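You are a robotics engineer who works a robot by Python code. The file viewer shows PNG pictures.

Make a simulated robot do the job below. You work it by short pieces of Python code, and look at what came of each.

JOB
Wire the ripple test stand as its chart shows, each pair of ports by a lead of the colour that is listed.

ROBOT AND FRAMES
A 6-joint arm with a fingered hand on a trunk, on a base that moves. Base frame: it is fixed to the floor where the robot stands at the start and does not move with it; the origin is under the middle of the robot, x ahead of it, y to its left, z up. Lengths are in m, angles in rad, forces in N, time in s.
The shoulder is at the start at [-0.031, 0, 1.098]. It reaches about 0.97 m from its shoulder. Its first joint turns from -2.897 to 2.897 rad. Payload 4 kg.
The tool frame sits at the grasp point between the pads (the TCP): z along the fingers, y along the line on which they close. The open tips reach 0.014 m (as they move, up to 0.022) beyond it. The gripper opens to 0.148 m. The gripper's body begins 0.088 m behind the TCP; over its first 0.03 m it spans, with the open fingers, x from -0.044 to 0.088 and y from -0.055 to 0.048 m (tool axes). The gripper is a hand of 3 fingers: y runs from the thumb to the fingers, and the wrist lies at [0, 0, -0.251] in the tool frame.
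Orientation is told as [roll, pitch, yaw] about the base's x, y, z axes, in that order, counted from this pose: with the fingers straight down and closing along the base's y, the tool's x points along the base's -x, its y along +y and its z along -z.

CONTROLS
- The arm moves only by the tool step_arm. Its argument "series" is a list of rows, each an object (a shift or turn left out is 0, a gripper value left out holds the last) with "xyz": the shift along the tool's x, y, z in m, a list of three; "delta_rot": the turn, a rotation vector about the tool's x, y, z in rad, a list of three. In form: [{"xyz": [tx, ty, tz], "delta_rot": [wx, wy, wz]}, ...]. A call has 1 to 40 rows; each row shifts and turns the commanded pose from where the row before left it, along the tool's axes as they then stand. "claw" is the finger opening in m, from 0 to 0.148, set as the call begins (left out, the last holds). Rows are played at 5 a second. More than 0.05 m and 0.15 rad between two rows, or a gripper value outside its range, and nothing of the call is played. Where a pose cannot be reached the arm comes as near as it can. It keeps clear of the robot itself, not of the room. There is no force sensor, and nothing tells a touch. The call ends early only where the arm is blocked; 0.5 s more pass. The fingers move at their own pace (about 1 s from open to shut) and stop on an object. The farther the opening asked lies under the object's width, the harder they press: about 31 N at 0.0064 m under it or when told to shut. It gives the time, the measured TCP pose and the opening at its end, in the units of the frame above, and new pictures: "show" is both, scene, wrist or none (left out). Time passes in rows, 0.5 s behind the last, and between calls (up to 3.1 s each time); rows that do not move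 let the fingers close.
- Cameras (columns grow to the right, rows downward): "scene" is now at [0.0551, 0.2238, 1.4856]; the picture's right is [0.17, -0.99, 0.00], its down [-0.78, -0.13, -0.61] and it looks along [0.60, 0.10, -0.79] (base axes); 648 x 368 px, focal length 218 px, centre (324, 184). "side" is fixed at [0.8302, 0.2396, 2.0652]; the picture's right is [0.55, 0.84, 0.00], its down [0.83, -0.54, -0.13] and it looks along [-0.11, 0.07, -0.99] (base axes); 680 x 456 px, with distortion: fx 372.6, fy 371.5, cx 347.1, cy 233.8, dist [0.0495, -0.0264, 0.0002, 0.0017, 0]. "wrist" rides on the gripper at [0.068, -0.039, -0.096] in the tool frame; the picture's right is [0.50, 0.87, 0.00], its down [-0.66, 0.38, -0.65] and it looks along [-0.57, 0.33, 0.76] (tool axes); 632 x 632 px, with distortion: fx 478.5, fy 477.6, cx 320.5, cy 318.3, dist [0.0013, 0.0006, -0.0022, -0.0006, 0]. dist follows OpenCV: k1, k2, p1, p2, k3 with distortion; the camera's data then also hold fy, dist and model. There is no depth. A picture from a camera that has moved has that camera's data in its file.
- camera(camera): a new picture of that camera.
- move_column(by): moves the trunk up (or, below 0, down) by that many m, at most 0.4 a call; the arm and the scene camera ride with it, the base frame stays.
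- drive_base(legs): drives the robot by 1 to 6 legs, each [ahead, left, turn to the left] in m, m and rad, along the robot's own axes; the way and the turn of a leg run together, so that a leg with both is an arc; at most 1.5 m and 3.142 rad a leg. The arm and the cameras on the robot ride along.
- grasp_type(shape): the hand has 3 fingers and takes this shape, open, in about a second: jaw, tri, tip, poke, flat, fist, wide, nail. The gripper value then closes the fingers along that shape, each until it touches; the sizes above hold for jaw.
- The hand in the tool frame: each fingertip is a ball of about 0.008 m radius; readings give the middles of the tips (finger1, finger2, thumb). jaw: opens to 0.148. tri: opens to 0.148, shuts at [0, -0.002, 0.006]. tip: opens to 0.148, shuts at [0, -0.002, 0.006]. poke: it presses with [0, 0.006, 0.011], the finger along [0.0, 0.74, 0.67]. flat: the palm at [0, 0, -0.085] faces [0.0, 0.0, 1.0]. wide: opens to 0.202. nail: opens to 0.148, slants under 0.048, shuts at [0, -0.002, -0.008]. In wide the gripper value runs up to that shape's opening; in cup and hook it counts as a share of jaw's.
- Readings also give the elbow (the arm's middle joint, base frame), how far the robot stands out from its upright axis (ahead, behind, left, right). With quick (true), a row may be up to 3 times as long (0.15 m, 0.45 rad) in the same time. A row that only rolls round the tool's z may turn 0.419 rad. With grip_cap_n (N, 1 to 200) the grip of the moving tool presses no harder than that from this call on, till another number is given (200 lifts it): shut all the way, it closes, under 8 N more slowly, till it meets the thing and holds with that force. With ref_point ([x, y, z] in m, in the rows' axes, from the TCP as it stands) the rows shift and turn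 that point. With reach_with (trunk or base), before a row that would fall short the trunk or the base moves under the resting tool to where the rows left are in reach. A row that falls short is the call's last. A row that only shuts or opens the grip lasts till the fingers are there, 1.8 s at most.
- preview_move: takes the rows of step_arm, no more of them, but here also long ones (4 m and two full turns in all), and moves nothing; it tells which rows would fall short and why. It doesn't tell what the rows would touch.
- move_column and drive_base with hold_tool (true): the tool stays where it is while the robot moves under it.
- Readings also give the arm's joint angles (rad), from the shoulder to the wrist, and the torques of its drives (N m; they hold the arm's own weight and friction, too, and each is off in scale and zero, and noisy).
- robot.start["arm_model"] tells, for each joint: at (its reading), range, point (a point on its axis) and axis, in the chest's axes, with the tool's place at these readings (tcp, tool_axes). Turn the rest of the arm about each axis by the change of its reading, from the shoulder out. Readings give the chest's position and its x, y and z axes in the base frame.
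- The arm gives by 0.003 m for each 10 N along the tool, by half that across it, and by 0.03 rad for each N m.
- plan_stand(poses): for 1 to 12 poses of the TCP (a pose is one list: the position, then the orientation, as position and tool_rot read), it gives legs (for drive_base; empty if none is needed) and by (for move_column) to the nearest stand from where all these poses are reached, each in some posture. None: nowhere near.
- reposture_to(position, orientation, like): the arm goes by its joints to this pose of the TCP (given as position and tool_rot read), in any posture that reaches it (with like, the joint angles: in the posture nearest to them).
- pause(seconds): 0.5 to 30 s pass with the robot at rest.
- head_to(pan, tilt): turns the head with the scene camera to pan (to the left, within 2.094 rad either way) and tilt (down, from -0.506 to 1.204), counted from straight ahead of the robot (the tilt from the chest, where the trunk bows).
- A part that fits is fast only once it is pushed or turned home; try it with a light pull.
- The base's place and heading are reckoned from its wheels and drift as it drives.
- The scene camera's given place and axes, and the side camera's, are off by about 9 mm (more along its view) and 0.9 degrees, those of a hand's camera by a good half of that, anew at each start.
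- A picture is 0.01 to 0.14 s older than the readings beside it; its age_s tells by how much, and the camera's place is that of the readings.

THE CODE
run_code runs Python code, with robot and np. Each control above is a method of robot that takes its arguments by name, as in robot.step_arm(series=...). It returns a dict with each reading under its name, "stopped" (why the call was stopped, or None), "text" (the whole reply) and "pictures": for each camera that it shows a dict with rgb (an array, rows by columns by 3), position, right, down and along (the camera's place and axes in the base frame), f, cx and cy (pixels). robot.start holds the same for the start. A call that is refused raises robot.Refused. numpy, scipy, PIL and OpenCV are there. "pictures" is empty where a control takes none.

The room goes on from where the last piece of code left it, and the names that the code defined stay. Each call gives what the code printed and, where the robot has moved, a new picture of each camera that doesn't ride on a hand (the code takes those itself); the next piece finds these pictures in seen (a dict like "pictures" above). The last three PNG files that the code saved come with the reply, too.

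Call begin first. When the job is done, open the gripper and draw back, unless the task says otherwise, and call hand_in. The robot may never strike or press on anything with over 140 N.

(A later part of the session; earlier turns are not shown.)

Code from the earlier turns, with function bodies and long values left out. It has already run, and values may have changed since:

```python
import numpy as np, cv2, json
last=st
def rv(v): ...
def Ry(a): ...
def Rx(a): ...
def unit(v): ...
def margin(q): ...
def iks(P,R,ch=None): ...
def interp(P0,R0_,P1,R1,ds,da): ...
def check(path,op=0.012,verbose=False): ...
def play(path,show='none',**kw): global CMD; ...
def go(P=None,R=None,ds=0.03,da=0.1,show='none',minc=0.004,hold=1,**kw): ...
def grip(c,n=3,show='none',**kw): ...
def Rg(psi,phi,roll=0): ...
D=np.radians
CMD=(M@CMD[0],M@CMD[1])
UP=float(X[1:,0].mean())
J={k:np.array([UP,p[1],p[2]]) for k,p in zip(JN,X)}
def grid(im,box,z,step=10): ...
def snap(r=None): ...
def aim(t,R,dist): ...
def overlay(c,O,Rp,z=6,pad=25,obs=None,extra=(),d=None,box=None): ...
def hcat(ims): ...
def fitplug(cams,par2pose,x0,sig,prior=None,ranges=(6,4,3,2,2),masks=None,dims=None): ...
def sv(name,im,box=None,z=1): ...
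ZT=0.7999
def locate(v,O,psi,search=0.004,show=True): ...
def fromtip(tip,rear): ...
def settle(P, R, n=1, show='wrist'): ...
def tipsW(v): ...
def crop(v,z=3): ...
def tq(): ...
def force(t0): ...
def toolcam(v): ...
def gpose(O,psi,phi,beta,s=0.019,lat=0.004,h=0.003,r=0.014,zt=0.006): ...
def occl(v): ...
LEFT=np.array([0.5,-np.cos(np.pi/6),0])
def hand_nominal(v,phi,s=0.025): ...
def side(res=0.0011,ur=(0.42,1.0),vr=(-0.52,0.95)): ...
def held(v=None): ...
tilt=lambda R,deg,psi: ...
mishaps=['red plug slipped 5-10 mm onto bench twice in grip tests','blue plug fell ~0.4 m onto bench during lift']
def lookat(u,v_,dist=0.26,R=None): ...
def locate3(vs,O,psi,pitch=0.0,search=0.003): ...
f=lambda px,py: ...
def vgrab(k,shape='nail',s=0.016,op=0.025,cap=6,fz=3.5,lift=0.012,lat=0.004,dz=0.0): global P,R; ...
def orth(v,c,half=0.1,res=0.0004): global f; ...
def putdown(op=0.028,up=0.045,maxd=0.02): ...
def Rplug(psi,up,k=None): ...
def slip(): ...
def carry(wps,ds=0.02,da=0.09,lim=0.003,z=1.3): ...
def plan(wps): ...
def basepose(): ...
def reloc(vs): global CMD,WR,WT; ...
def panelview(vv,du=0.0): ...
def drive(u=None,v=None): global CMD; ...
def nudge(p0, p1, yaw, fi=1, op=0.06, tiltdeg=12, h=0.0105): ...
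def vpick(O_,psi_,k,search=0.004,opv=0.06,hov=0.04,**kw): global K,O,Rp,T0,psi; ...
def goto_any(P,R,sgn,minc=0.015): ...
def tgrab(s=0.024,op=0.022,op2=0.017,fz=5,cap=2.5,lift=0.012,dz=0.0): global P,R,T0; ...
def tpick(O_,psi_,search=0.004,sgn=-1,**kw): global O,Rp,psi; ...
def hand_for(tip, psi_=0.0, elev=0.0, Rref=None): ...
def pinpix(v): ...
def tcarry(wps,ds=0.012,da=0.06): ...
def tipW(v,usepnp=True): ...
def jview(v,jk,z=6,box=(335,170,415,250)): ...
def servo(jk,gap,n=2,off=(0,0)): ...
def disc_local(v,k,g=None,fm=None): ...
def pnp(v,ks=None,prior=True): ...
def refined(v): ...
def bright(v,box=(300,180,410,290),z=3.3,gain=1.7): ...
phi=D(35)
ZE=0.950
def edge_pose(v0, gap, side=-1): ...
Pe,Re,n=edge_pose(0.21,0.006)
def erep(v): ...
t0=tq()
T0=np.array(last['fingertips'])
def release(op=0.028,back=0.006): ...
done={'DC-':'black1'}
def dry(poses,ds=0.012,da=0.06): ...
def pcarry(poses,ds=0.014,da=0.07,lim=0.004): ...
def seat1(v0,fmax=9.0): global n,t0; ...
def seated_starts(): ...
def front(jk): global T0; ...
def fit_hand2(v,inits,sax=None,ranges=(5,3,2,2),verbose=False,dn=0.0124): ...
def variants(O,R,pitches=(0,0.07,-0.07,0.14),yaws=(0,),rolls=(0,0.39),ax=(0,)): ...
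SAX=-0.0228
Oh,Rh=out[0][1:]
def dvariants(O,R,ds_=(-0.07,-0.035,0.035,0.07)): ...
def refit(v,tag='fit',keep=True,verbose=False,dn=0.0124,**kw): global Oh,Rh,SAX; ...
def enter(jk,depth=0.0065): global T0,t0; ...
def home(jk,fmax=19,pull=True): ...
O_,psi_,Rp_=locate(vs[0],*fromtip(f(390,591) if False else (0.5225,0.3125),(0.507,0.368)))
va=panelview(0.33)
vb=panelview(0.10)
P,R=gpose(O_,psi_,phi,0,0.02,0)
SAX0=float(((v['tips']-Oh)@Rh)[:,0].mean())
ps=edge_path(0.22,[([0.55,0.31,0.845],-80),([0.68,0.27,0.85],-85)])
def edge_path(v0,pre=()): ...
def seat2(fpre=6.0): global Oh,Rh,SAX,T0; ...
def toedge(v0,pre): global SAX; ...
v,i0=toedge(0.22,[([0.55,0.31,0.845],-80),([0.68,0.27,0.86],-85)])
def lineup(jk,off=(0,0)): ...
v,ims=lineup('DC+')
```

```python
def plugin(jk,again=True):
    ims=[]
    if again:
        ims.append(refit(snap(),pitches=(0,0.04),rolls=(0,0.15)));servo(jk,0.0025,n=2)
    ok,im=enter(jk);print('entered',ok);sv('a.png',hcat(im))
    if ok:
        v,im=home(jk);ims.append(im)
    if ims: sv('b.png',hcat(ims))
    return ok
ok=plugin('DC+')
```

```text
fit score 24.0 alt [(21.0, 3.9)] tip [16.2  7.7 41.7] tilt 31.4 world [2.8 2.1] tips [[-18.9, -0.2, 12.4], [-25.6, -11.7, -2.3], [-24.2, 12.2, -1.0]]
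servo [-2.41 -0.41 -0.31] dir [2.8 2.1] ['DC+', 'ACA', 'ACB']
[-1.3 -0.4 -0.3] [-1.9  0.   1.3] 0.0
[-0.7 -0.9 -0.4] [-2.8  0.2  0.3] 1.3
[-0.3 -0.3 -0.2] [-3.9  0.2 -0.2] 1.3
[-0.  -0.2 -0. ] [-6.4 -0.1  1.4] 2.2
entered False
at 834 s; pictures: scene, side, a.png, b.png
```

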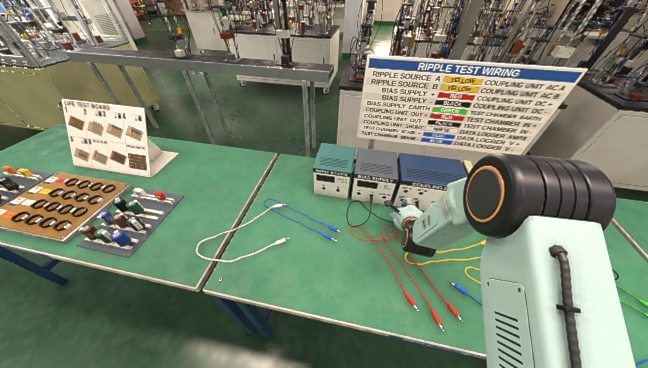

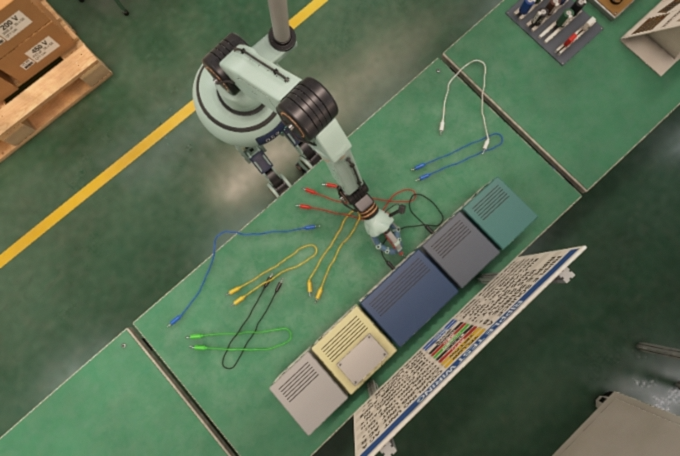

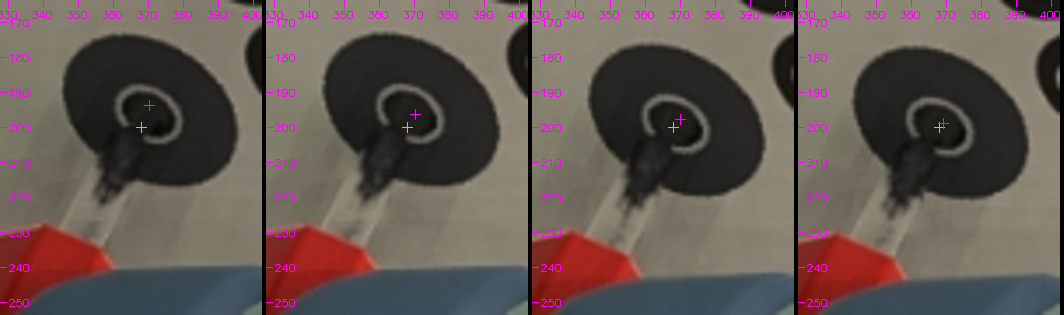

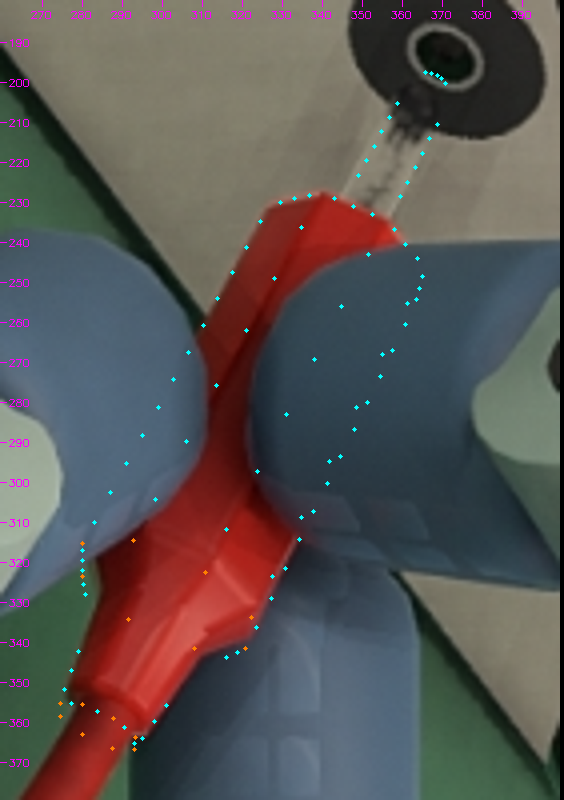

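```python
vc_=snap();ic=grid(np.clip(vc_['rgb'].astype(float)*1.8,0,255),(335,175,395,245),8)
print(np.round(tipW(vc_)[0]-J['DC+'],4))
play([(CMD[0]+[-0.004*k,0,0],CMD[1]) for k in (1,2,3)])
v=snap(go(*hand_for(J['DC+']+[-0.058,0,0.0]),ds=0.015,minc=-0.004,show='wrist',hold=2))
i1=refit(v,keep=True,pitches=(0,0.05,0.1,0.15),rolls=(0,0.39));
i2=refit(v,keep=False,pitches=(0,0.05),rolls=(0,),ax=(0,0.001,-0.001));print(SAX)
sv('a.png',hcat([ic,i1,i2]))
```

```text
[-0.     -0.0002 -0.    ]
fit score 27.6 alt [(16.0, 3.2)] tip [14.2  8.6 42.7] tilt 28.4 world [-3.6 -2.7] tips [[-19.2, 9.2, 7.7], [-24.8, -10.0, 6.5], [-25.4, 7.8, -9.0]]
fit score 26.4 alt [] tip [14.2  8.6 42.8] tilt 28.6 world [-3.5 -2.6] tips [[-19.3, 9.5, 7.5], [-24.9, -9.7, 6.8], [-25.4, 7.8, -9.2]]
-0.023215426933854377
at 836 s; pictures: scene, side, a.png
```

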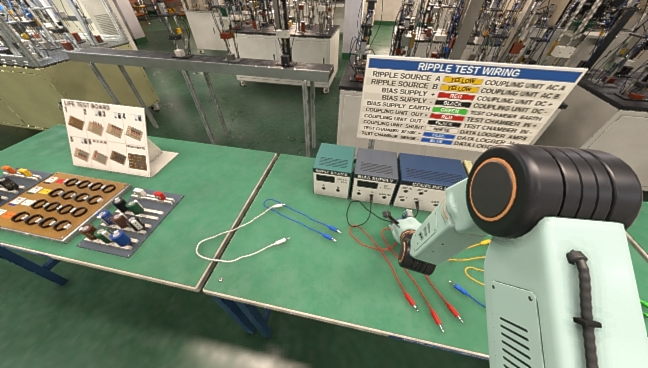

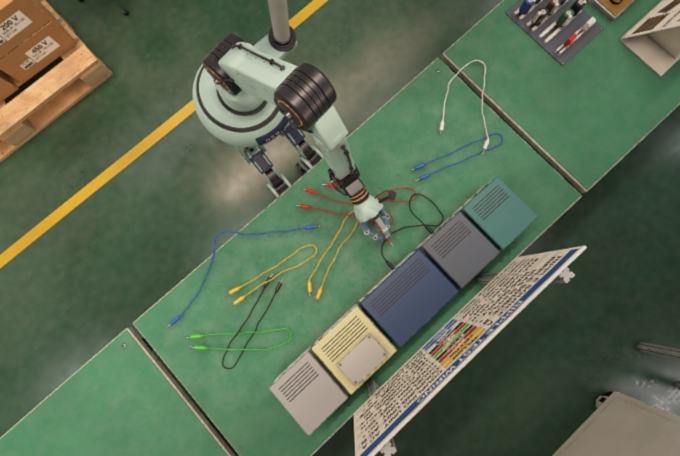

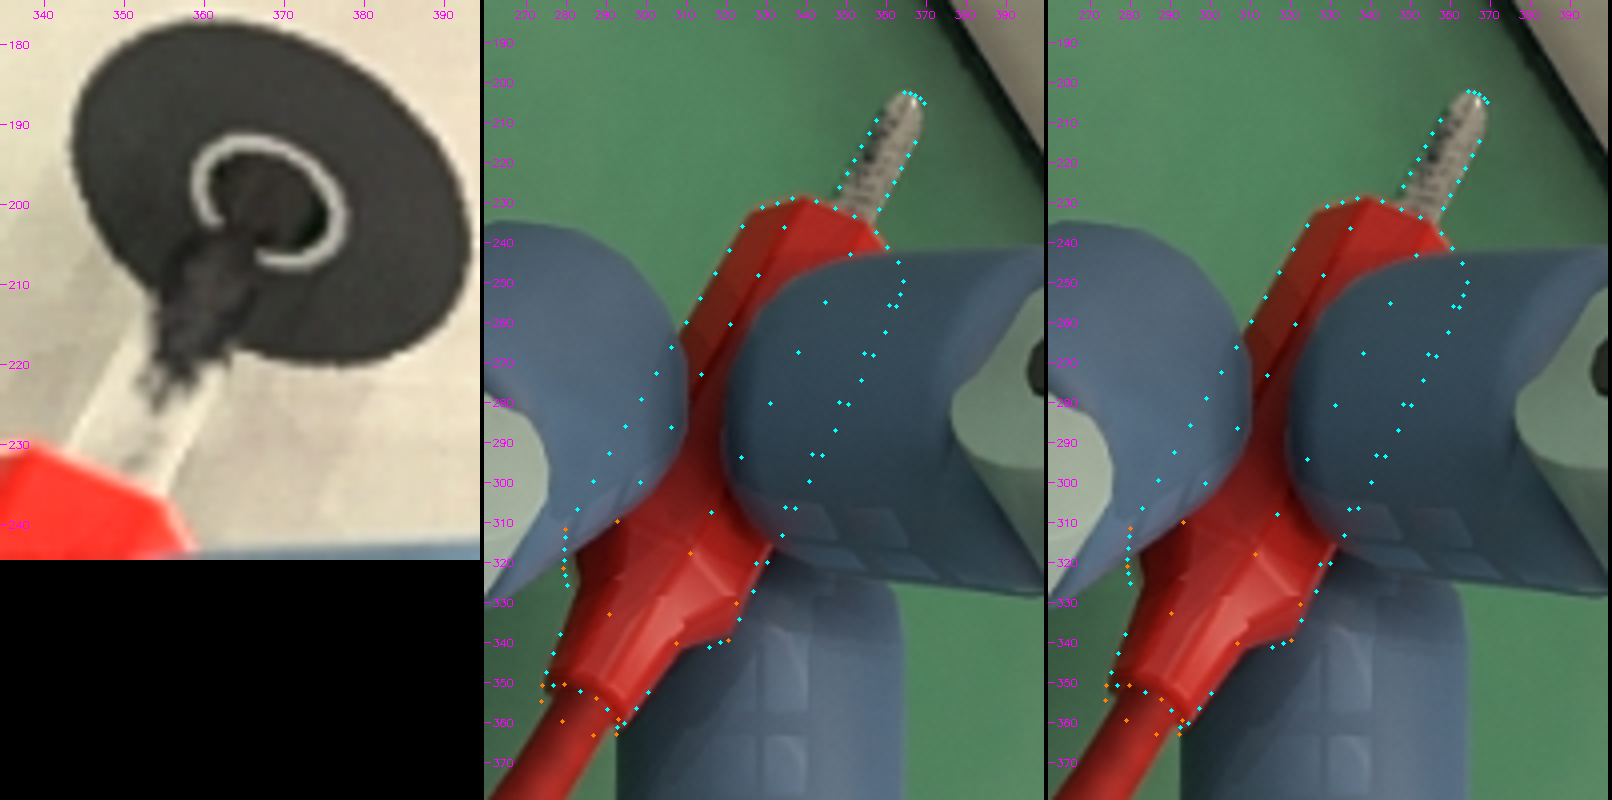

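```python
def normroll(v):
    global Rh
    q=(v['tips'][0]-Oh)@Rh;k=np.round(np.arctan2(-q[1],q[2])/(np.pi/4));Rh=Rh@Rx(k*np.pi/4)
_refit=refit
def refit(v,*a,**kw):
    im=_refit(v,*a,**kw);normroll(v);return im
def track(v):
    # small changes only: the poorly seen turn towards the camera is tied to the creep direction
    global Oh,Rh
    c=toolcam(v);m=occl(v);O0,R0_=Oh,Rh;C0=O0-R0_[:,0]*0.022
    def p2(x):
        R=rv(LEFT*x[4]+np.cross(R0_[:,0],LEFT)*x[5])@R0_@Rx(x[3]);return C0+R0_@x[:3]+R[:,0]*0.022,R
    x,inf=fitplug([c],p2,np.zeros(6),np.array([.0002,.00015,.0004,.05,.04,.006]),masks=[m],ranges=(3,2,2))
    Oh,Rh=p2(x);d=Oh+Rh[:,0]*0.018-O0-R0_[:,0]*0.018;print('track',(d*1e3).round(1))
    return overlay(c,Oh,Rh,z=4,box=(260,180,400,380))
def aimfit(jk,keep=True):
    up=J[jk][2]>0.87
    v=snap(go(*hand_for(J[jk]+([-0.10,0,-0.012] if up else [-0.058,0,0.0])),ds=0.015,minc=-0.004,show='wrist',hold=2))
    return refit(v,keep=keep,pitches=(0,0.05,0.1,-0.05),rolls=(0,0.39))
def shoot(jk):
    v=snap(go(*hand_for(J[jk]+[-0.006,0,0]),ds=0.015,da=0.05,minc=-0.004,show='wrist'));track(v)
    v=servo(jk,0.003,n=1);i1=track(v);v=servo(jk,0.0025,n=1)
    ok,im=enter(jk);print('entered',ok);sv('a.png',hcat(im));ims=[i1]
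    if ok: v,im=home(jk);ims.append(im)
    sv('b.png',hcat(ims));return ok
def enter(jk,depth=0.006):
    global t0,T0
    t0=tq();T0=np.array(last['fingertips']);ims=[];p_=pinpix(snap()).astype(int);log=[];res=False
    for i in range(11):
        v=snap(play([(CMD[0]+[0.0015,0,0],CMD[1])],show='wrist'));F=force(t0);t,a_,r_=tipW(v);d=t-J[jk]
        log.append((d*1e3).round(1).tolist()+[round(float(-F[0]),1),round(slip()*1e3,1)]);ims.append(jview(v,jk,3.5,(p_[0]-40,p_[1]-35,p_[0]+35,p_[1]+55)))
        if d[0]>depth and F[0]>-6.5 and slip()<0.0035: res=True;break
        if -F[0]>(3.5 if d[0]<0.0015 else 4.5 if d[0]<0.004 else 6.5) or slip()>0.0035: break
    print(log);return res,ims[-7:]
def home(jk,fmax=19):
    cap=8;log=[]
    for i in range(22):
        v=snap(play([(CMD[0]+[0.0022,0,0],CMD[1])],show='wrist'));F=force(t0);t,a_,r_=tipW(v);d=t-J[jk];log.append((round(float(d[0])*1e3,1),round(float(-F[0]),1)))
        if cap==8 and d[0]>0.010: cap=14;grip(0.0,n=2,grip_cap_n=14)
        if F[0]<-fmax or d[0]>0.0245 or slip()>0.0055: break
    print(log,'lat',(d[1:]*1e3).round(1),F.round(1),'slip',round(slip()*1e3,1))
    return v,grid(v['rgb'],(270,190,390,380),4,20)
normroll(v);v=snap();i1=refit(v,pitches=(0,0.03),rolls=(0,));ok=shoot('DC+')
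```

```text
fit score 26.5 alt [] tip [14.1  8.6 42.8] tilt 28.5 world [-3.5 -2.6] tips [[-19.3, 1.4, 12.1], [-24.9, -11.6, -2.1], [-25.5, 12.0, -0.9]]
track [ 0.1  0.1 -0.2]
servo [-1.74  1.83 -0.39] dir [-0.   0.4] ['DC+', 'ACA']
track [ 0.1 -0.1 -0.1]
servo [-3.17 -0.19 -0.41] dir [0.2 0.7] ['DC+', 'ACA', 'ACB']
[[-1.1, 0.5, -0.4, -2.8, 0.0], [-0.7, 0.7, -0.6, -2.3, 0.0], [-0.2, 0.8, -0.5, 4.9, 1.6]]
entered False
at 841 s; pictures: scene, side, a.png, b.png
```

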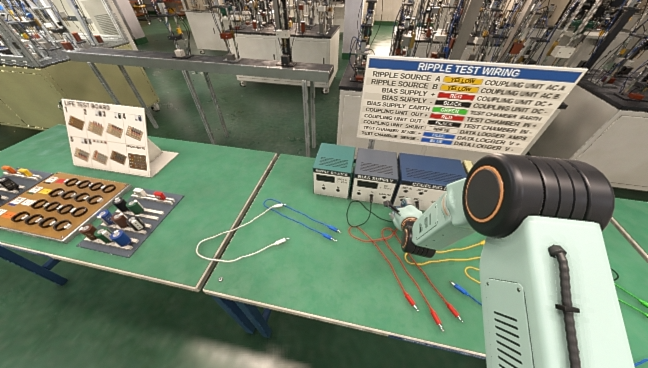

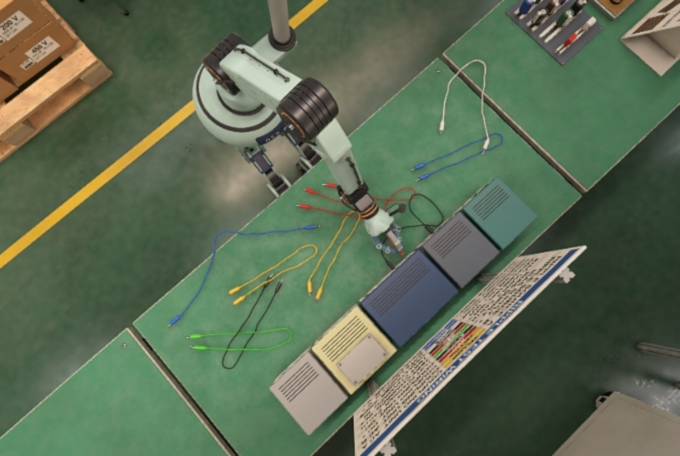

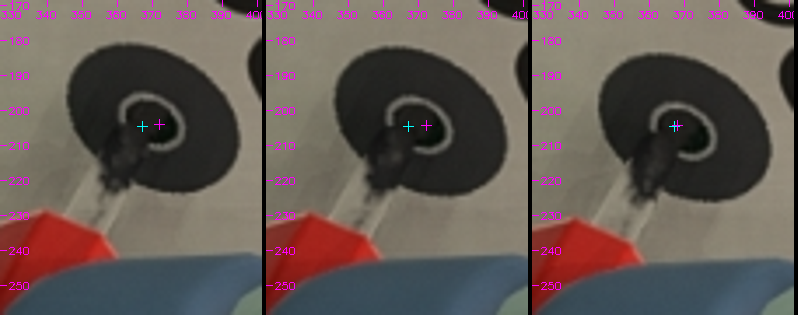

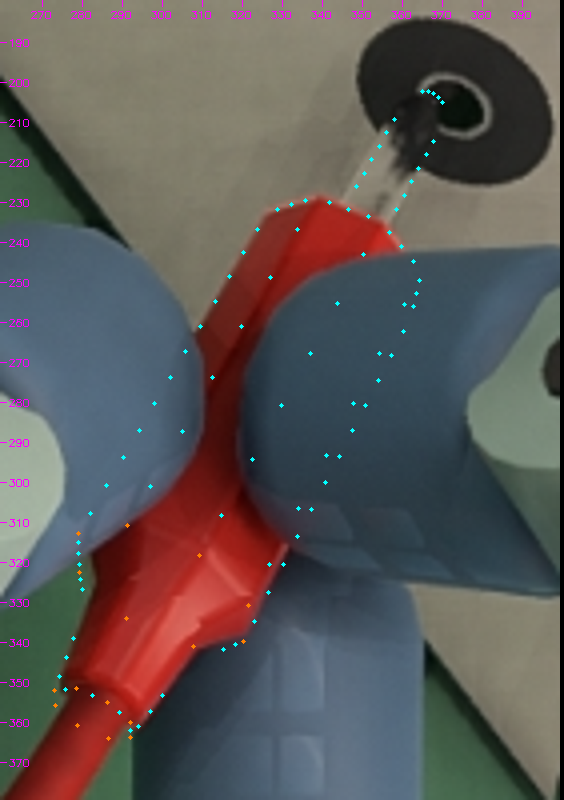

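```python
def enter(jk,depth=0.006,off=(0,0)):
    global t0,T0
    T0=np.array(last['fingertips']);ims=[];v=snap();p_=pinpix(v).astype(int);log=[];res=False;tb=[tq()];t0=tb[0];off=np.array(off)*1e-3
    d=tipW(v)[0]-J[jk];nh=0
    for i in range(26):
        e=d[1:]-off;g=0.75 if d[0]<0.0008 else 0.3 if d[0]<0.004 else 0.0
        fw=0.0014 if (d[0]<-0.0035 or d[0]>0.0015) else 0.001
        if -0.003<d[0]<-0.0004 and np.linalg.norm(e)>0.0005 and nh<6: fw=0.0;nh+=1
        v=snap(play([(CMD[0]+[fw,*(-g*e)],CMD[1])],show='wrist'));d=tipW(v)[0]-J[jk]
        if d[0]<-0.0013: tb.append(tq());t0=np.mean(tb[-3:],0)
        F=force(t0)
        log.append((d*1e3).round(1).tolist()+[round(float(-F[0]),1),round(slip()*1e3,1)]);ims.append(jview(v,jk,3.5,(p_[0]-40,p_[1]-35,p_[0]+35,p_[1]+55)))
        if d[0]>depth and F[0]>-8 and slip()<0.0035: res=True;break
        if -F[0]>(4.0 if d[0]<0.0015 else 5.5 if d[0]<0.004 else 8) or slip()>0.0035: break
    print(log);return res,ims[-7:]
def shoot(jk,off=(0,0)):
    v=snap(go(*hand_for(J[jk]+[-0.010,0,0]),ds=0.015,da=0.05,minc=-0.004,show='wrist'));i1=track(v)
    ok,im=enter(jk,off=off);print('entered',ok);sv('a.png',hcat(im));ims=[i1]
    if ok: v,im=home(jk);ims.append(im)
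    sv('b.png',hcat(ims));return ok
play([(CMD[0]+[-0.004*k,0,0],CMD[1]) for k in (1,2,3)])
i0=aimfit('DC+');sv('c.png',i0);ok=shoot('DC+',off=(-0.2,0.2))
```

```text
fit score 27.4 alt [(26.8, 1.0)] tip [14.   7.9 43.2] tilt 28.3 world [ 0.2 -1.2] tips [[-20.1, 7.8, 8.4], [-25.0, -9.5, 7.0], [-25.4, 8.2, -8.8]]
track [-0.6 -0.1  0.3]
[[-8.7, 0.3, -0.0, 0.1, 0.0], [-7.4, -0.6, -0.1, 0.9, 0.0], [-6.4, -0.3, -0.1, 0.6, 0.0], [-5.2, -1.2, 0.9, 0.6, 0.0], [-3.7, 0.4, 0.9, 0.3, 0.0], [-2.2, -0.3, -0.8, -1.1, 0.0], [-2.2, -0.3, 0.2, -0.8, 0.0], [-1.4, 1.0, 0.1, 2.1, 0.0], [-1.0, -0.6, 0.7, 1.7, 0.0], [-1.0, -0.6, 0.7, -1.3, 0.0], [-1.0, -0.6, -0.5, 0.5, 0.0], [-1.0, 0.4, 0.7, -0.6, 0.0], [-1.1, -0.4, -0.4, 1.0, 0.0], [0.0, -0.3, 1.0, 1.7, 0.0], [0.3, -0.4, -0.3, -0.9, 0.0], [1.4, -0.9, -0.1, -1.1, 0.0], [2.7, 0.2, 0.1, -0.7, 0.0], [4.0, 0.5, 0.9, 1.4, 0.0], [5.2, -0.0, 0.1, 3.1, 0.8], [6.1, -0.9, 0.8, 4.4, 0.5]]
entered True
[(8.0, 4.4), (10.1, 4.9), (11.2, 7.1), (13.2, 9.5), (13.3, 9.4), (14.7, 11.9), (18.6, 10.7), (18.6, 10.1), (19.3, 17.6), (19.8, 19.2)] lat [-0.1  2. ] [-19.2   1.    5. ] slip 1.6
at 860 s; pictures: scene, side, c.png, a.png, b.png
```

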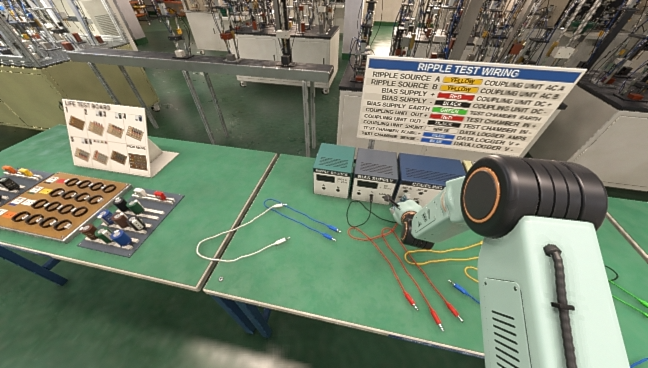

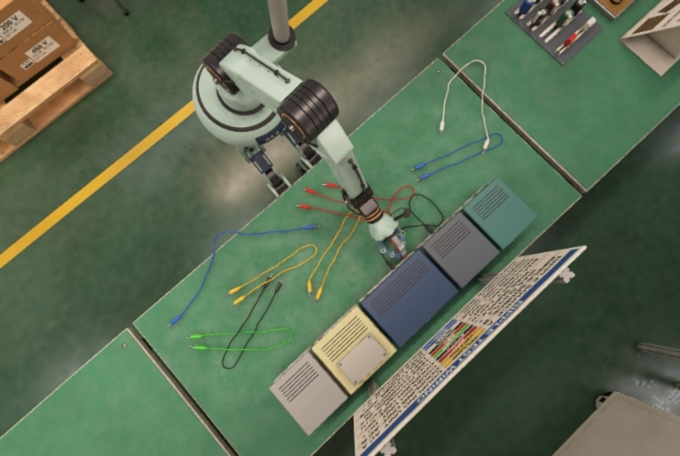

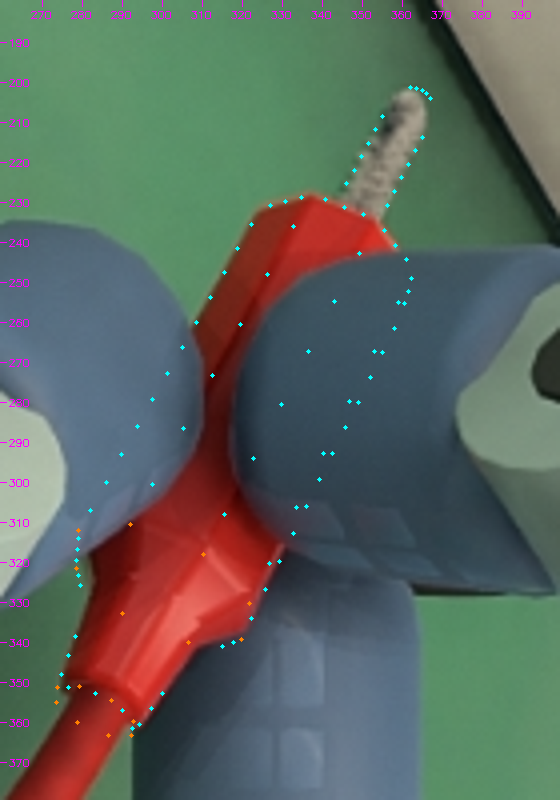

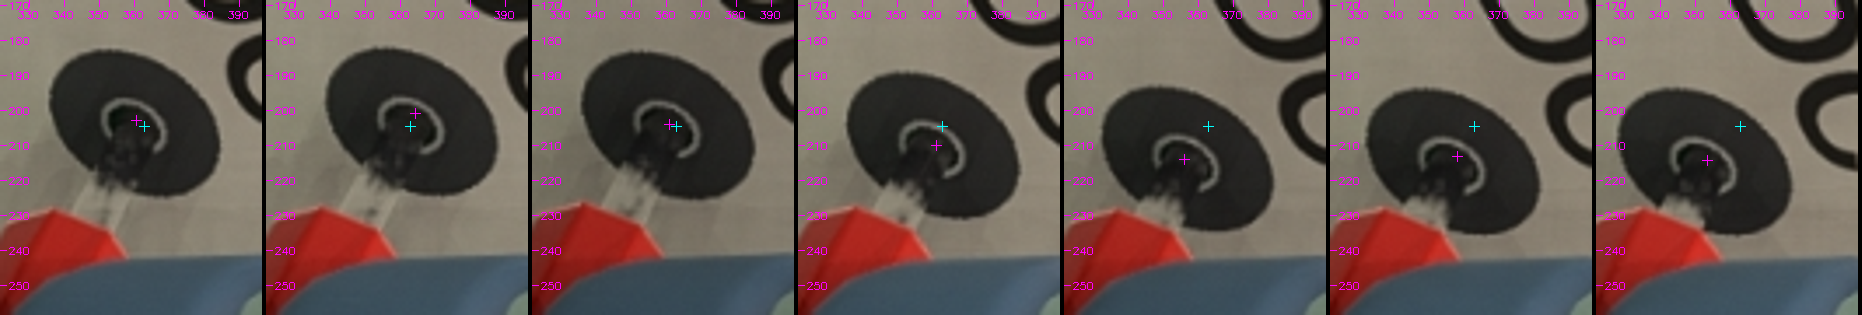

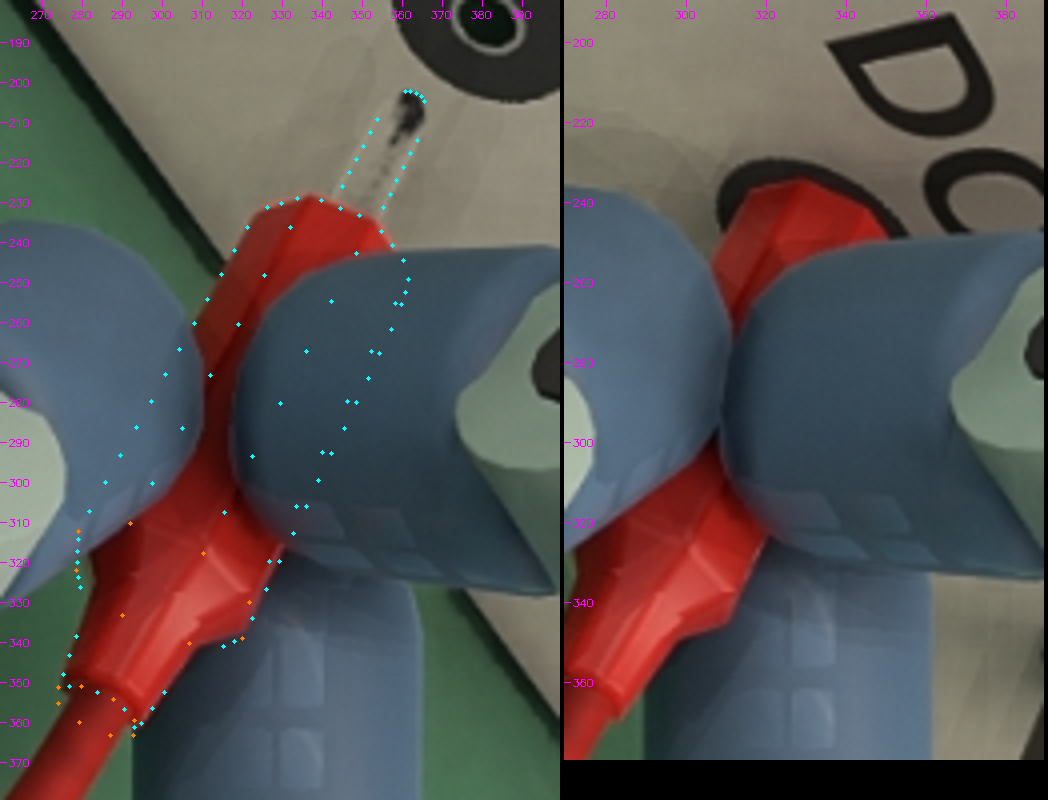

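```python
v,v2=release(back=0.007);done['DC+']='red1'
grip(0.1,n=2);go(CMD[0]+[-0.03,0,0.06])
def over(u,v_,ps,h=0.17,ph=45):
    # view of a spot on the bench with the hand already turned to heading ps
    R=Rg(D(ps),D(ph));P,R=aim([u,v_,ZT],R,h+0.12);goto_any(P,R,-1);return snap()
v3=over(0.58,0.28,-130)
sv('a.png',hcat([v['rgb'],v3['rgb']]));sv('b.png',orth(v3,(0.60,0.28),0.14,0.00035));sv('c.png',side())
```

```text
at 874 s; pictures: scene, side, a.png, b.png, c.png
```

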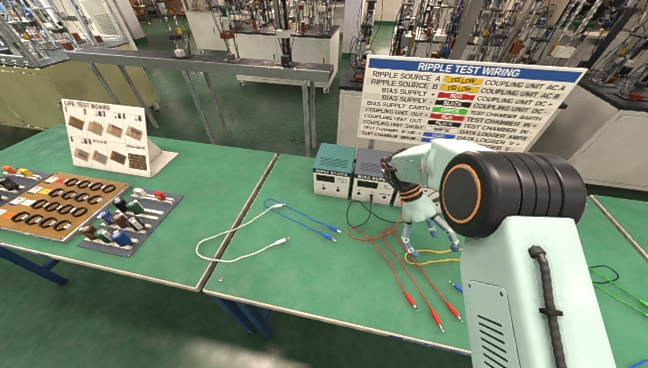

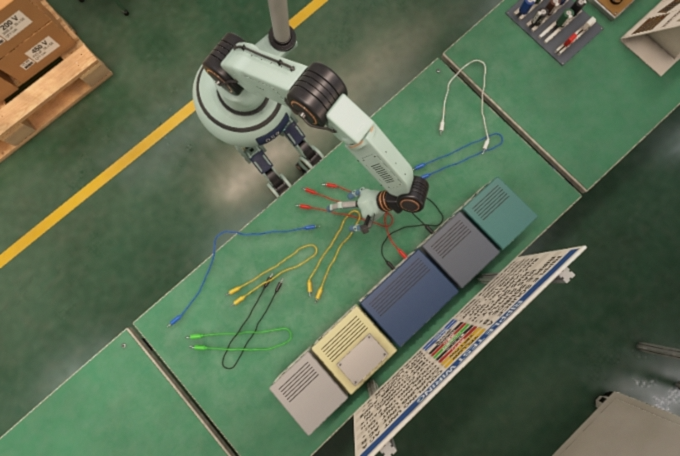

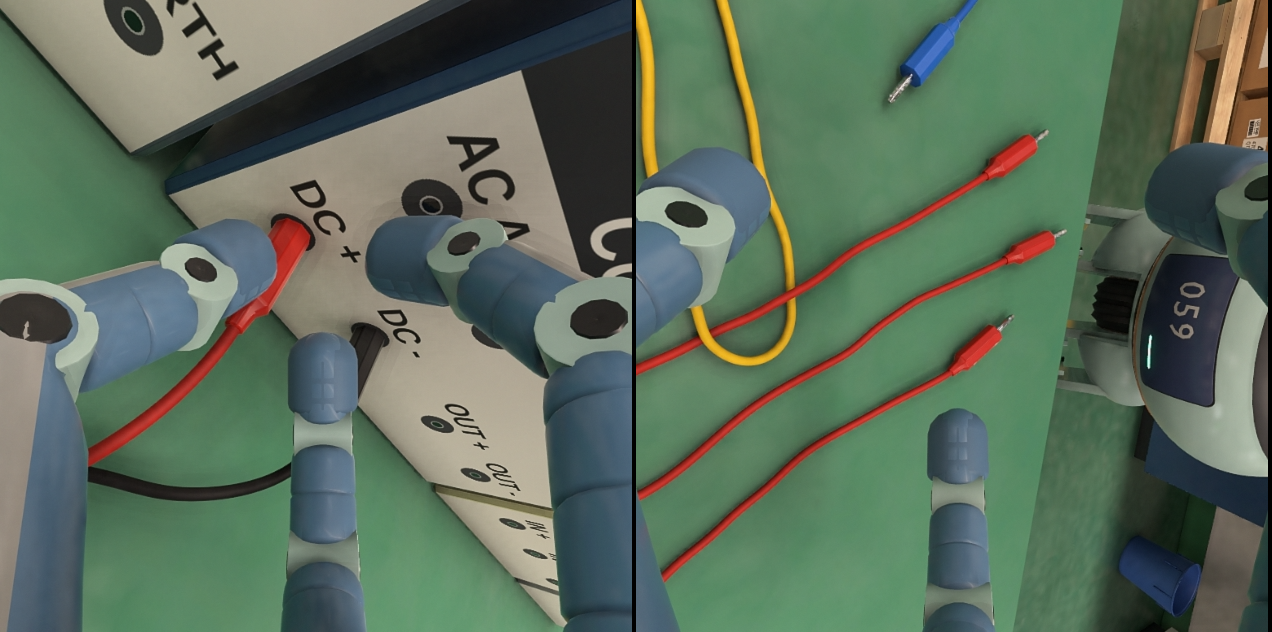

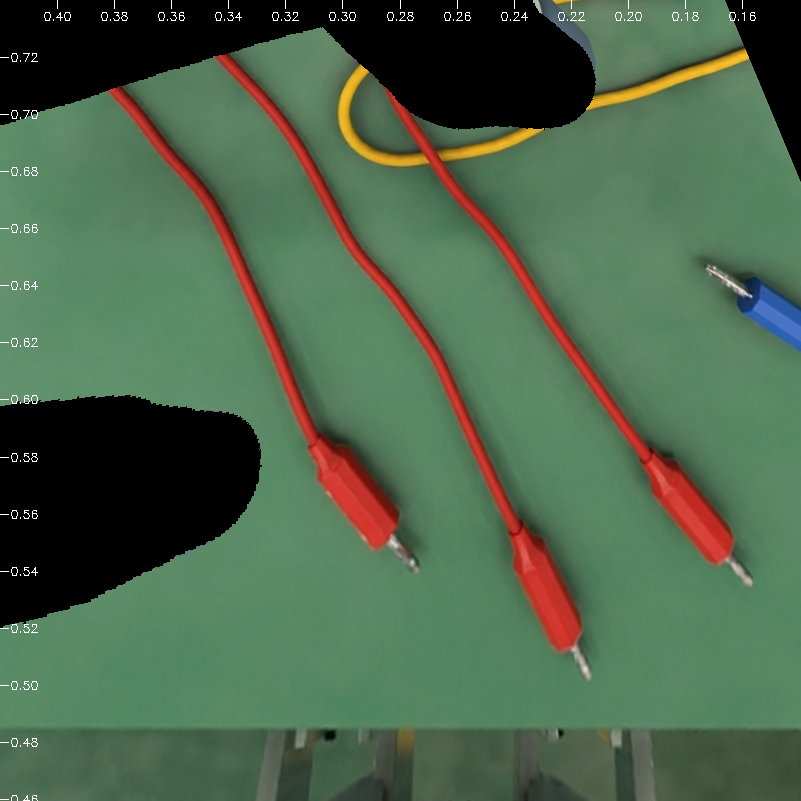

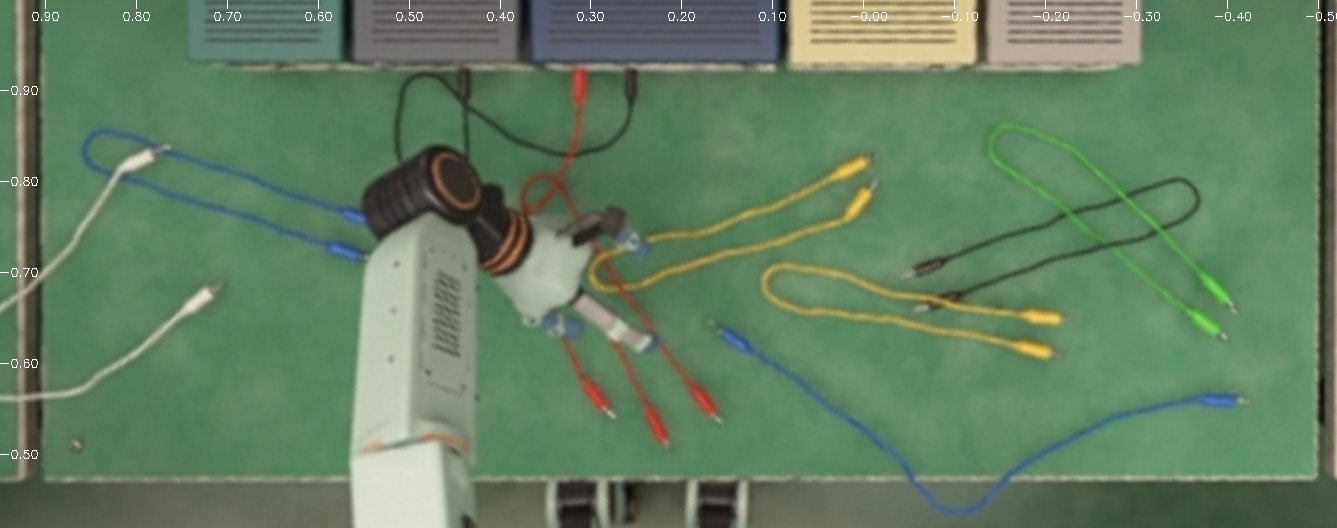

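```python
def pick(O_,psi_,**kw):
    global SAX0
    v,ims=tpick(O_,psi_,**kw);SAX0=float(((v['tips']-Oh)@Rh)[:,0].mean());print('SAX0',round(SAX0*1e3,1));normroll(v);return v,ims
O_,psi_,Rp_=locate(v3,*fromtip(f(417,570),f(313,441)))
P,R=gpose(O_,psi_,phi,0,0.02,0);print([(q.round(2),round(margin(q),2)) for q in iks(P,R)])
v,ims=pick(O_,psi_);sv('a.png',hcat(ims))
c=dry(edge_path(0.28,[([0.56,0.29,0.845],-140),([0.68,0.30,0.86],-110)]))
```

```text
plug [0.5546 0.2851 0.8058] psi -140.4 roll 1.0 n 58 cost 13
[(array([-0.27,  0.92,  1.55,  2.77, -1.45,  0.87]), 0.09), (array([-0.27,  0.92,  1.55, -0.37,  1.45, -2.27]), 0.55)]
plug [0.5531 0.2857 0.8057] psi -141.0 roll -5.0 n 56 cost 9
down op 0.0162 err [ 1.9 -0.8 -0.4] tq [-0.83, -17.9, 0.53, -2.72, 0.46, 1.2, -0.13] [[-12.6, 2.0, 22.3], [-25.5, -12.2, 2.1], [-25.5, 14.9, 3.5]]
shut op 0.0099 err [ 2.1 -1.  -1.3] tq [-1.59, -19.29, 1.05, -3.71, 0.36, 0.31, -0.12] [[-18.0, 2.3, 13.8], [-24.1, -11.3, 3.5], [-24.6, 12.5, 3.8]]
held op 0.0092 tip [12.1 10.5 42.5] x [-0.7 -1.3 -0.7  0.2 -0.1 -2.2] world psi,elev [-143.4    0.2] n 25 c 9.9 tips [[-18.2, 1.9, 14.0], [-23.8, -12.0, 3.8], [-25.0, 12.7, 3.7]]
SAX0 -22.3
{'ok': True, 'margin': 0.089, 'dq': 0.021, 'q': [-0.3, 0.88, 1.5, 2.76, -1.55, 0.83], 'sing': 1.48, 'table': 0.0184, 'box': 0.1169, 'chart': 0.3002}
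{'ok': True, 'margin': 0.089, 'dq': 0.036, 'q': [-0.42, 0.94, 1.31, 2.44, -1.55, 0.55], 'sing': 1.48, 'table': 0.0184, 'box': 0.109, 'chart': 0.2878}
{'ok': True, 'margin': 0.089, 'dq': 0.036, 'q': [-0.37, 0.91, 1.26, 2.19, -1.41, 0.28], 'sing': 1.41, 'table': 0.0184, 'box': 0.0495, 'chart': 0.2246}
{'ok': True, 'margin': 0.089, 'dq': 0.065, 'q': [-0.41, 0.75, 1.53, 1.74, -1.28, 1.16], 'sing': 1.27, 'table': 0.0184, 'box': 0.0495, 'chart': 0.2246}
{'ok': True, 'margin': 0.089, 'dq': 0.065, 'q': [-0.37, 0.86, 1.26, 1.77, -1.28, 0.98], 'sing': 1.27, 'table': 0.0184, 'box': 0.0262, 'chart': 0.1887}
at 889 s; pictures: scene, side, a.png
```

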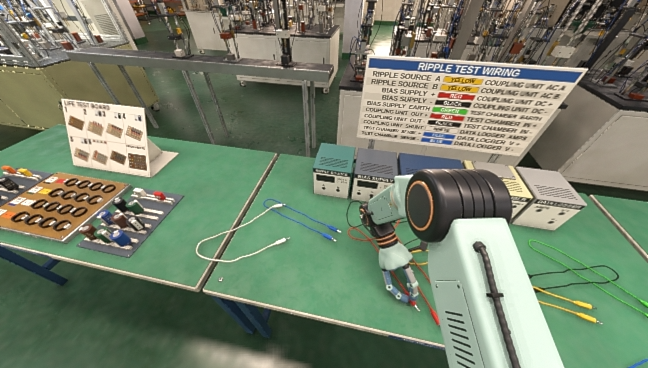

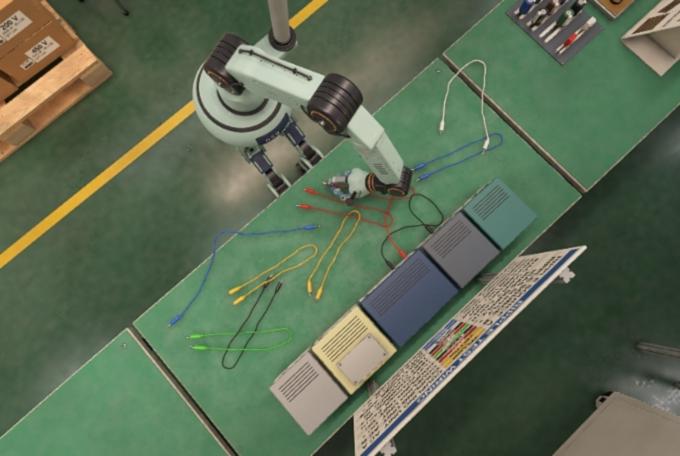

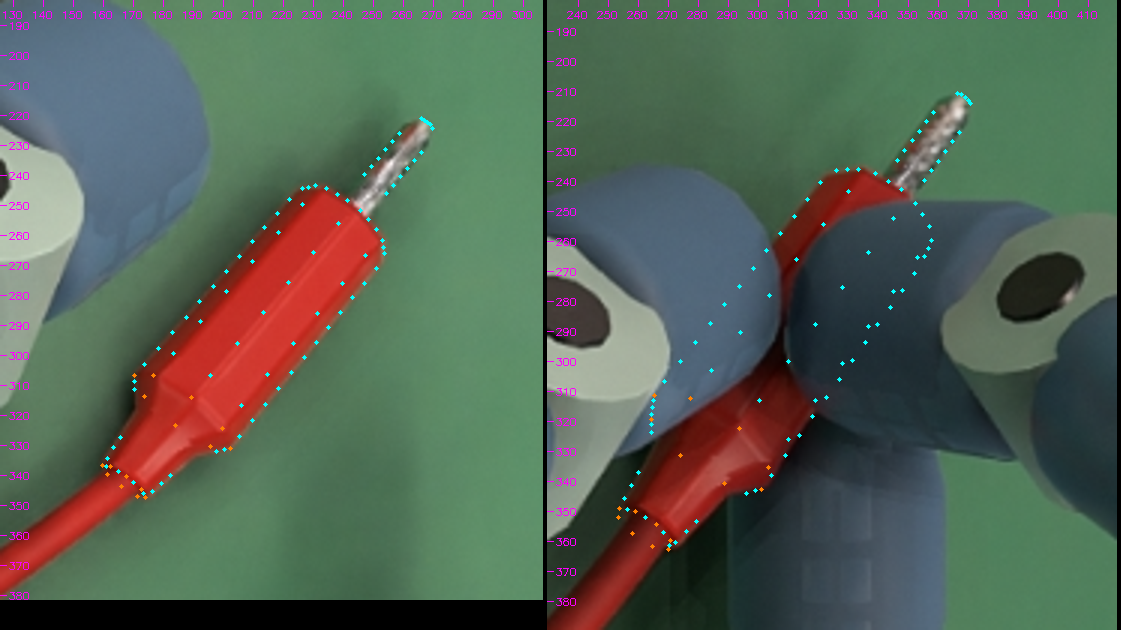

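```python
def seat1(v0,fmax=9.0,op=0.018):
    global n,t0
    Pe,Re,n=edge_pose(v0,0.005)
    v=snap(go(Pe,Re,ds=0.008,minc=-0.01,hold=2,show='wrist'))
    v=settle(Pe,Re,1);t0=tq();erep(v)
    go(CMD[0]-n*0.004,ds=0.002,minc=-0.02,hold=0)
    for i in range(9):
        play([(CMD[0]-n*0.0017,CMD[1])]);F=force(t0)
        if F@n>fmax: break
    v=snap();print('steps',i+1);erep(v);ims=[crop(v,2)]
    tw=tipsW(v)-np.array([UP,0,ZE]);assert F@n>fmax-2 and tw[0]@n>0.0165,'not resting on the edge'
    grip(0.015,n=4)
    v=snap(play([(CMD[0]-n*0.0015,CMD[1])]*3,claw=op,show='wrist'));erep(v);ims.append(crop(v,2))
    return v,ims
def front(jk):
    global T0
    j=J[jk];t,a_,_=tipW(snap(),False);zz=j[2];up=zz>0.87
    wp=[([0.85,t[1]+(j[1]-t[1])*0.4,0.955],-60),([0.845,t[1]+(j[1]-t[1])*0.8,0.91],-25),([0.83 if up else 0.855,j[1],0.888 if up else 0.855],0)]
    ps=[hand_for(t_,D(h_),0) for t_,h_ in wp];c=check(sum([interp(*a,*b,0.012,0.06) for a,b in zip([CMD]+ps,ps)],[]));print(c)
    assert c['ok'] and c['margin']>0.03 and c['box']>0.003
    v=pcarry(ps,lim=0.005);im=refit(v,pitches=(0,0.06,0.12,0.18),rolls=(0,0.39));T0=np.array(last['fingertips'])
    return v,[v['rgb'],im]
v,i0=toedge(0.28,[([0.56,0.29,0.845],-140),([0.68,0.30,0.86],-110)])
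v,ims=seat1(0.28);v,im2=seat2();sv('a.png',hcat([i0]+ims));sv('b.png',hcat(im2))
v,ims=front('B+');sv('c.png',hcat(ims))
```

```text
{'ok': True, 'margin': 0.089, 'dq': 0.021, 'q': [-0.3, 0.88, 1.5, 2.76, -1.55, 0.83], 'sing': 1.48, 'table': 0.0184, 'box': 0.1169, 'chart': 0.3002}
{'ok': True, 'margin': 0.089, 'dq': 0.036, 'q': [-0.42, 0.94, 1.31, 2.44, -1.55, 0.55], 'sing': 1.48, 'table': 0.0184, 'box': 0.109, 'chart': 0.2878}
{'ok': True, 'margin': 0.089, 'dq': 0.036, 'q': [-0.37, 0.91, 1.26, 2.19, -1.41, 0.28], 'sing': 1.41, 'table': 0.0184, 'box': 0.0495, 'chart': 0.2246}
{'ok': True, 'margin': 0.089, 'dq': 0.065, 'q': [-0.41, 0.75, 1.53, 1.74, -1.28, 1.16], 'sing': 1.27, 'table': 0.0184, 'box': 0.0495, 'chart': 0.2246}
{'ok': True, 'margin': 0.089, 'dq': 0.065, 'q': [-0.37, 0.86, 1.26, 1.77, -1.28, 0.98], 'sing': 1.27, 'table': 0.0184, 'box': 0.0262, 'chart': 0.1887}
[0.594 0.317 0.857] slip 0.0 op 0.0092
[0.696 0.341 0.872] slip 0.9 op 0.0099
[0.791 0.304 0.902] slip 0.9 op 0.0099
[0.833 0.306 0.971] slip 3.5 op 0.0078
[0.893 0.306 0.981] slip 4.9 op 0.0
Traceback (most recent call last):
  File "code117", line 23, in <module>
    v,i0=toedge(0.28,[([0.56,0.29,0.845],-140),([0.68,0.30,0.86],-110)])
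         ~~~~~~^^^^^^^^^^^^^^^^^^^^^^^^^^^^^^^^^^^^^^^^^^^^^^^^^^^^^^^^^
  File "code109", line 24, in toedge
    v=pcarry(ps);SAX=SAX0;return v,refit(v,'edge',dn=0.0132,pitches=(0,0.06),rolls=(0,0.2))
  File "code98", line 9, in pcarry
    if slip()>lim: raise RuntimeError('slip')
                   ^^^^^^^^^^^^^^^^^^^^^^^^^^
RuntimeError: slip
at 899 s; pictures: scene, side
```

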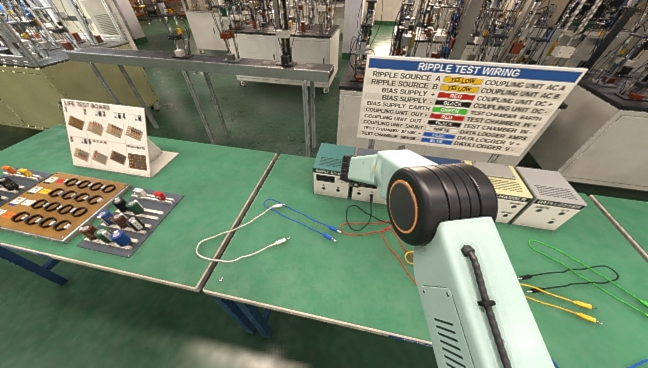

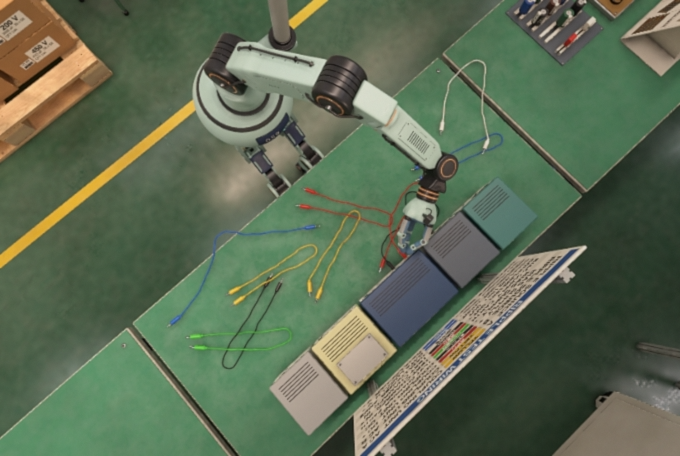

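```python
mishaps.append('red plug slipped from the light grip near the box edge, fell ~17 cm onto the bench');print(mishaps)
v=snap();grip(0.1,n=3,grip_cap_n=200);go(CMD[0]+[-0.06,0,0.02])
v3=over(0.86,0.25,-60,h=0.14,ph=40)
sv('a.png',hcat([v['rgb'],v3['rgb']]));sv('b.png',orth(v3,(0.82,0.27),0.14,0.00035));sv('c.png',side())
```

```text
['red plug slipped 5-10 mm onto bench twice in grip tests', 'blue plug fell ~0.4 m onto bench during lift', 'black plug popped out at DC- and fell 4 cm', 'red plug slipped from the light grip near the box edge, fell ~17 cm onto the bench']
goj refused unsafe {'ok': True, 'margin': 0.735, 'dq': 0.083, 'q': array([-0.34,  0.92,  1.16,  2.04, -1.07, -0.06]), 'sing': 1.07, 'table': 0.0693, 'box': -0.0257, 'chart'
Traceback (most recent call last):
  File "code118", line 3, in <module>
    v3=over(0.86,0.25,-60,h=0.14,ph=40)
  File "code115", line 5, in over
    R=Rg(D(ps),D(ph));P,R=aim([u,v_,ZT],R,h+0.12);goto_any(P,R,-1);return snap()
                                                  ~~~~~~~~^^^^^^^^
  File "code72", line 7, in goto_any
    return repost(P,R,sgn,minc=minc)
  File "code16", line 10, in repost
    assert min(cl.values())>minc,cl
           ^^^^^^^^^^^^^^^^^^^^^
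AssertionError: {'table': 0.0693, 'box': -0.0257, 'chart': 0.146}
at 902 s; pictures: scene, side
```

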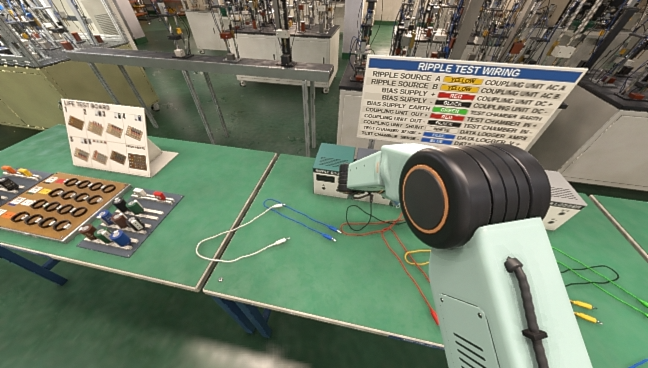

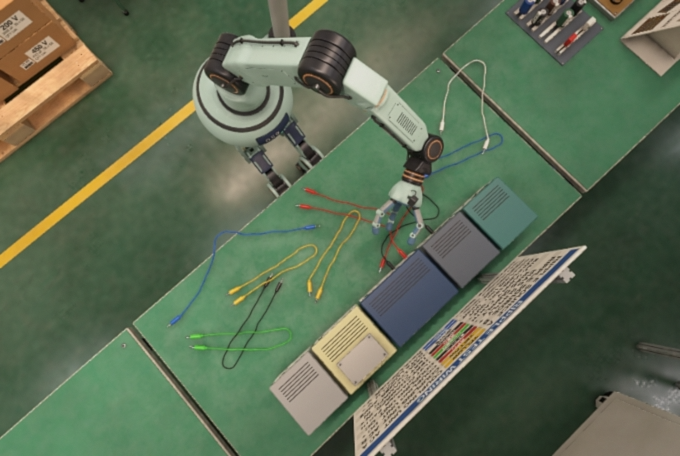

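```python
v3=snap()
sv('a.png',hcat([v['rgb'],v3['rgb']]));sv('b.png',orth(v3,(0.82,0.27),0.14,0.00035));sv('c.png',side())
```

```text
at 902 s; pictures: a.png, b.png, c.png
```

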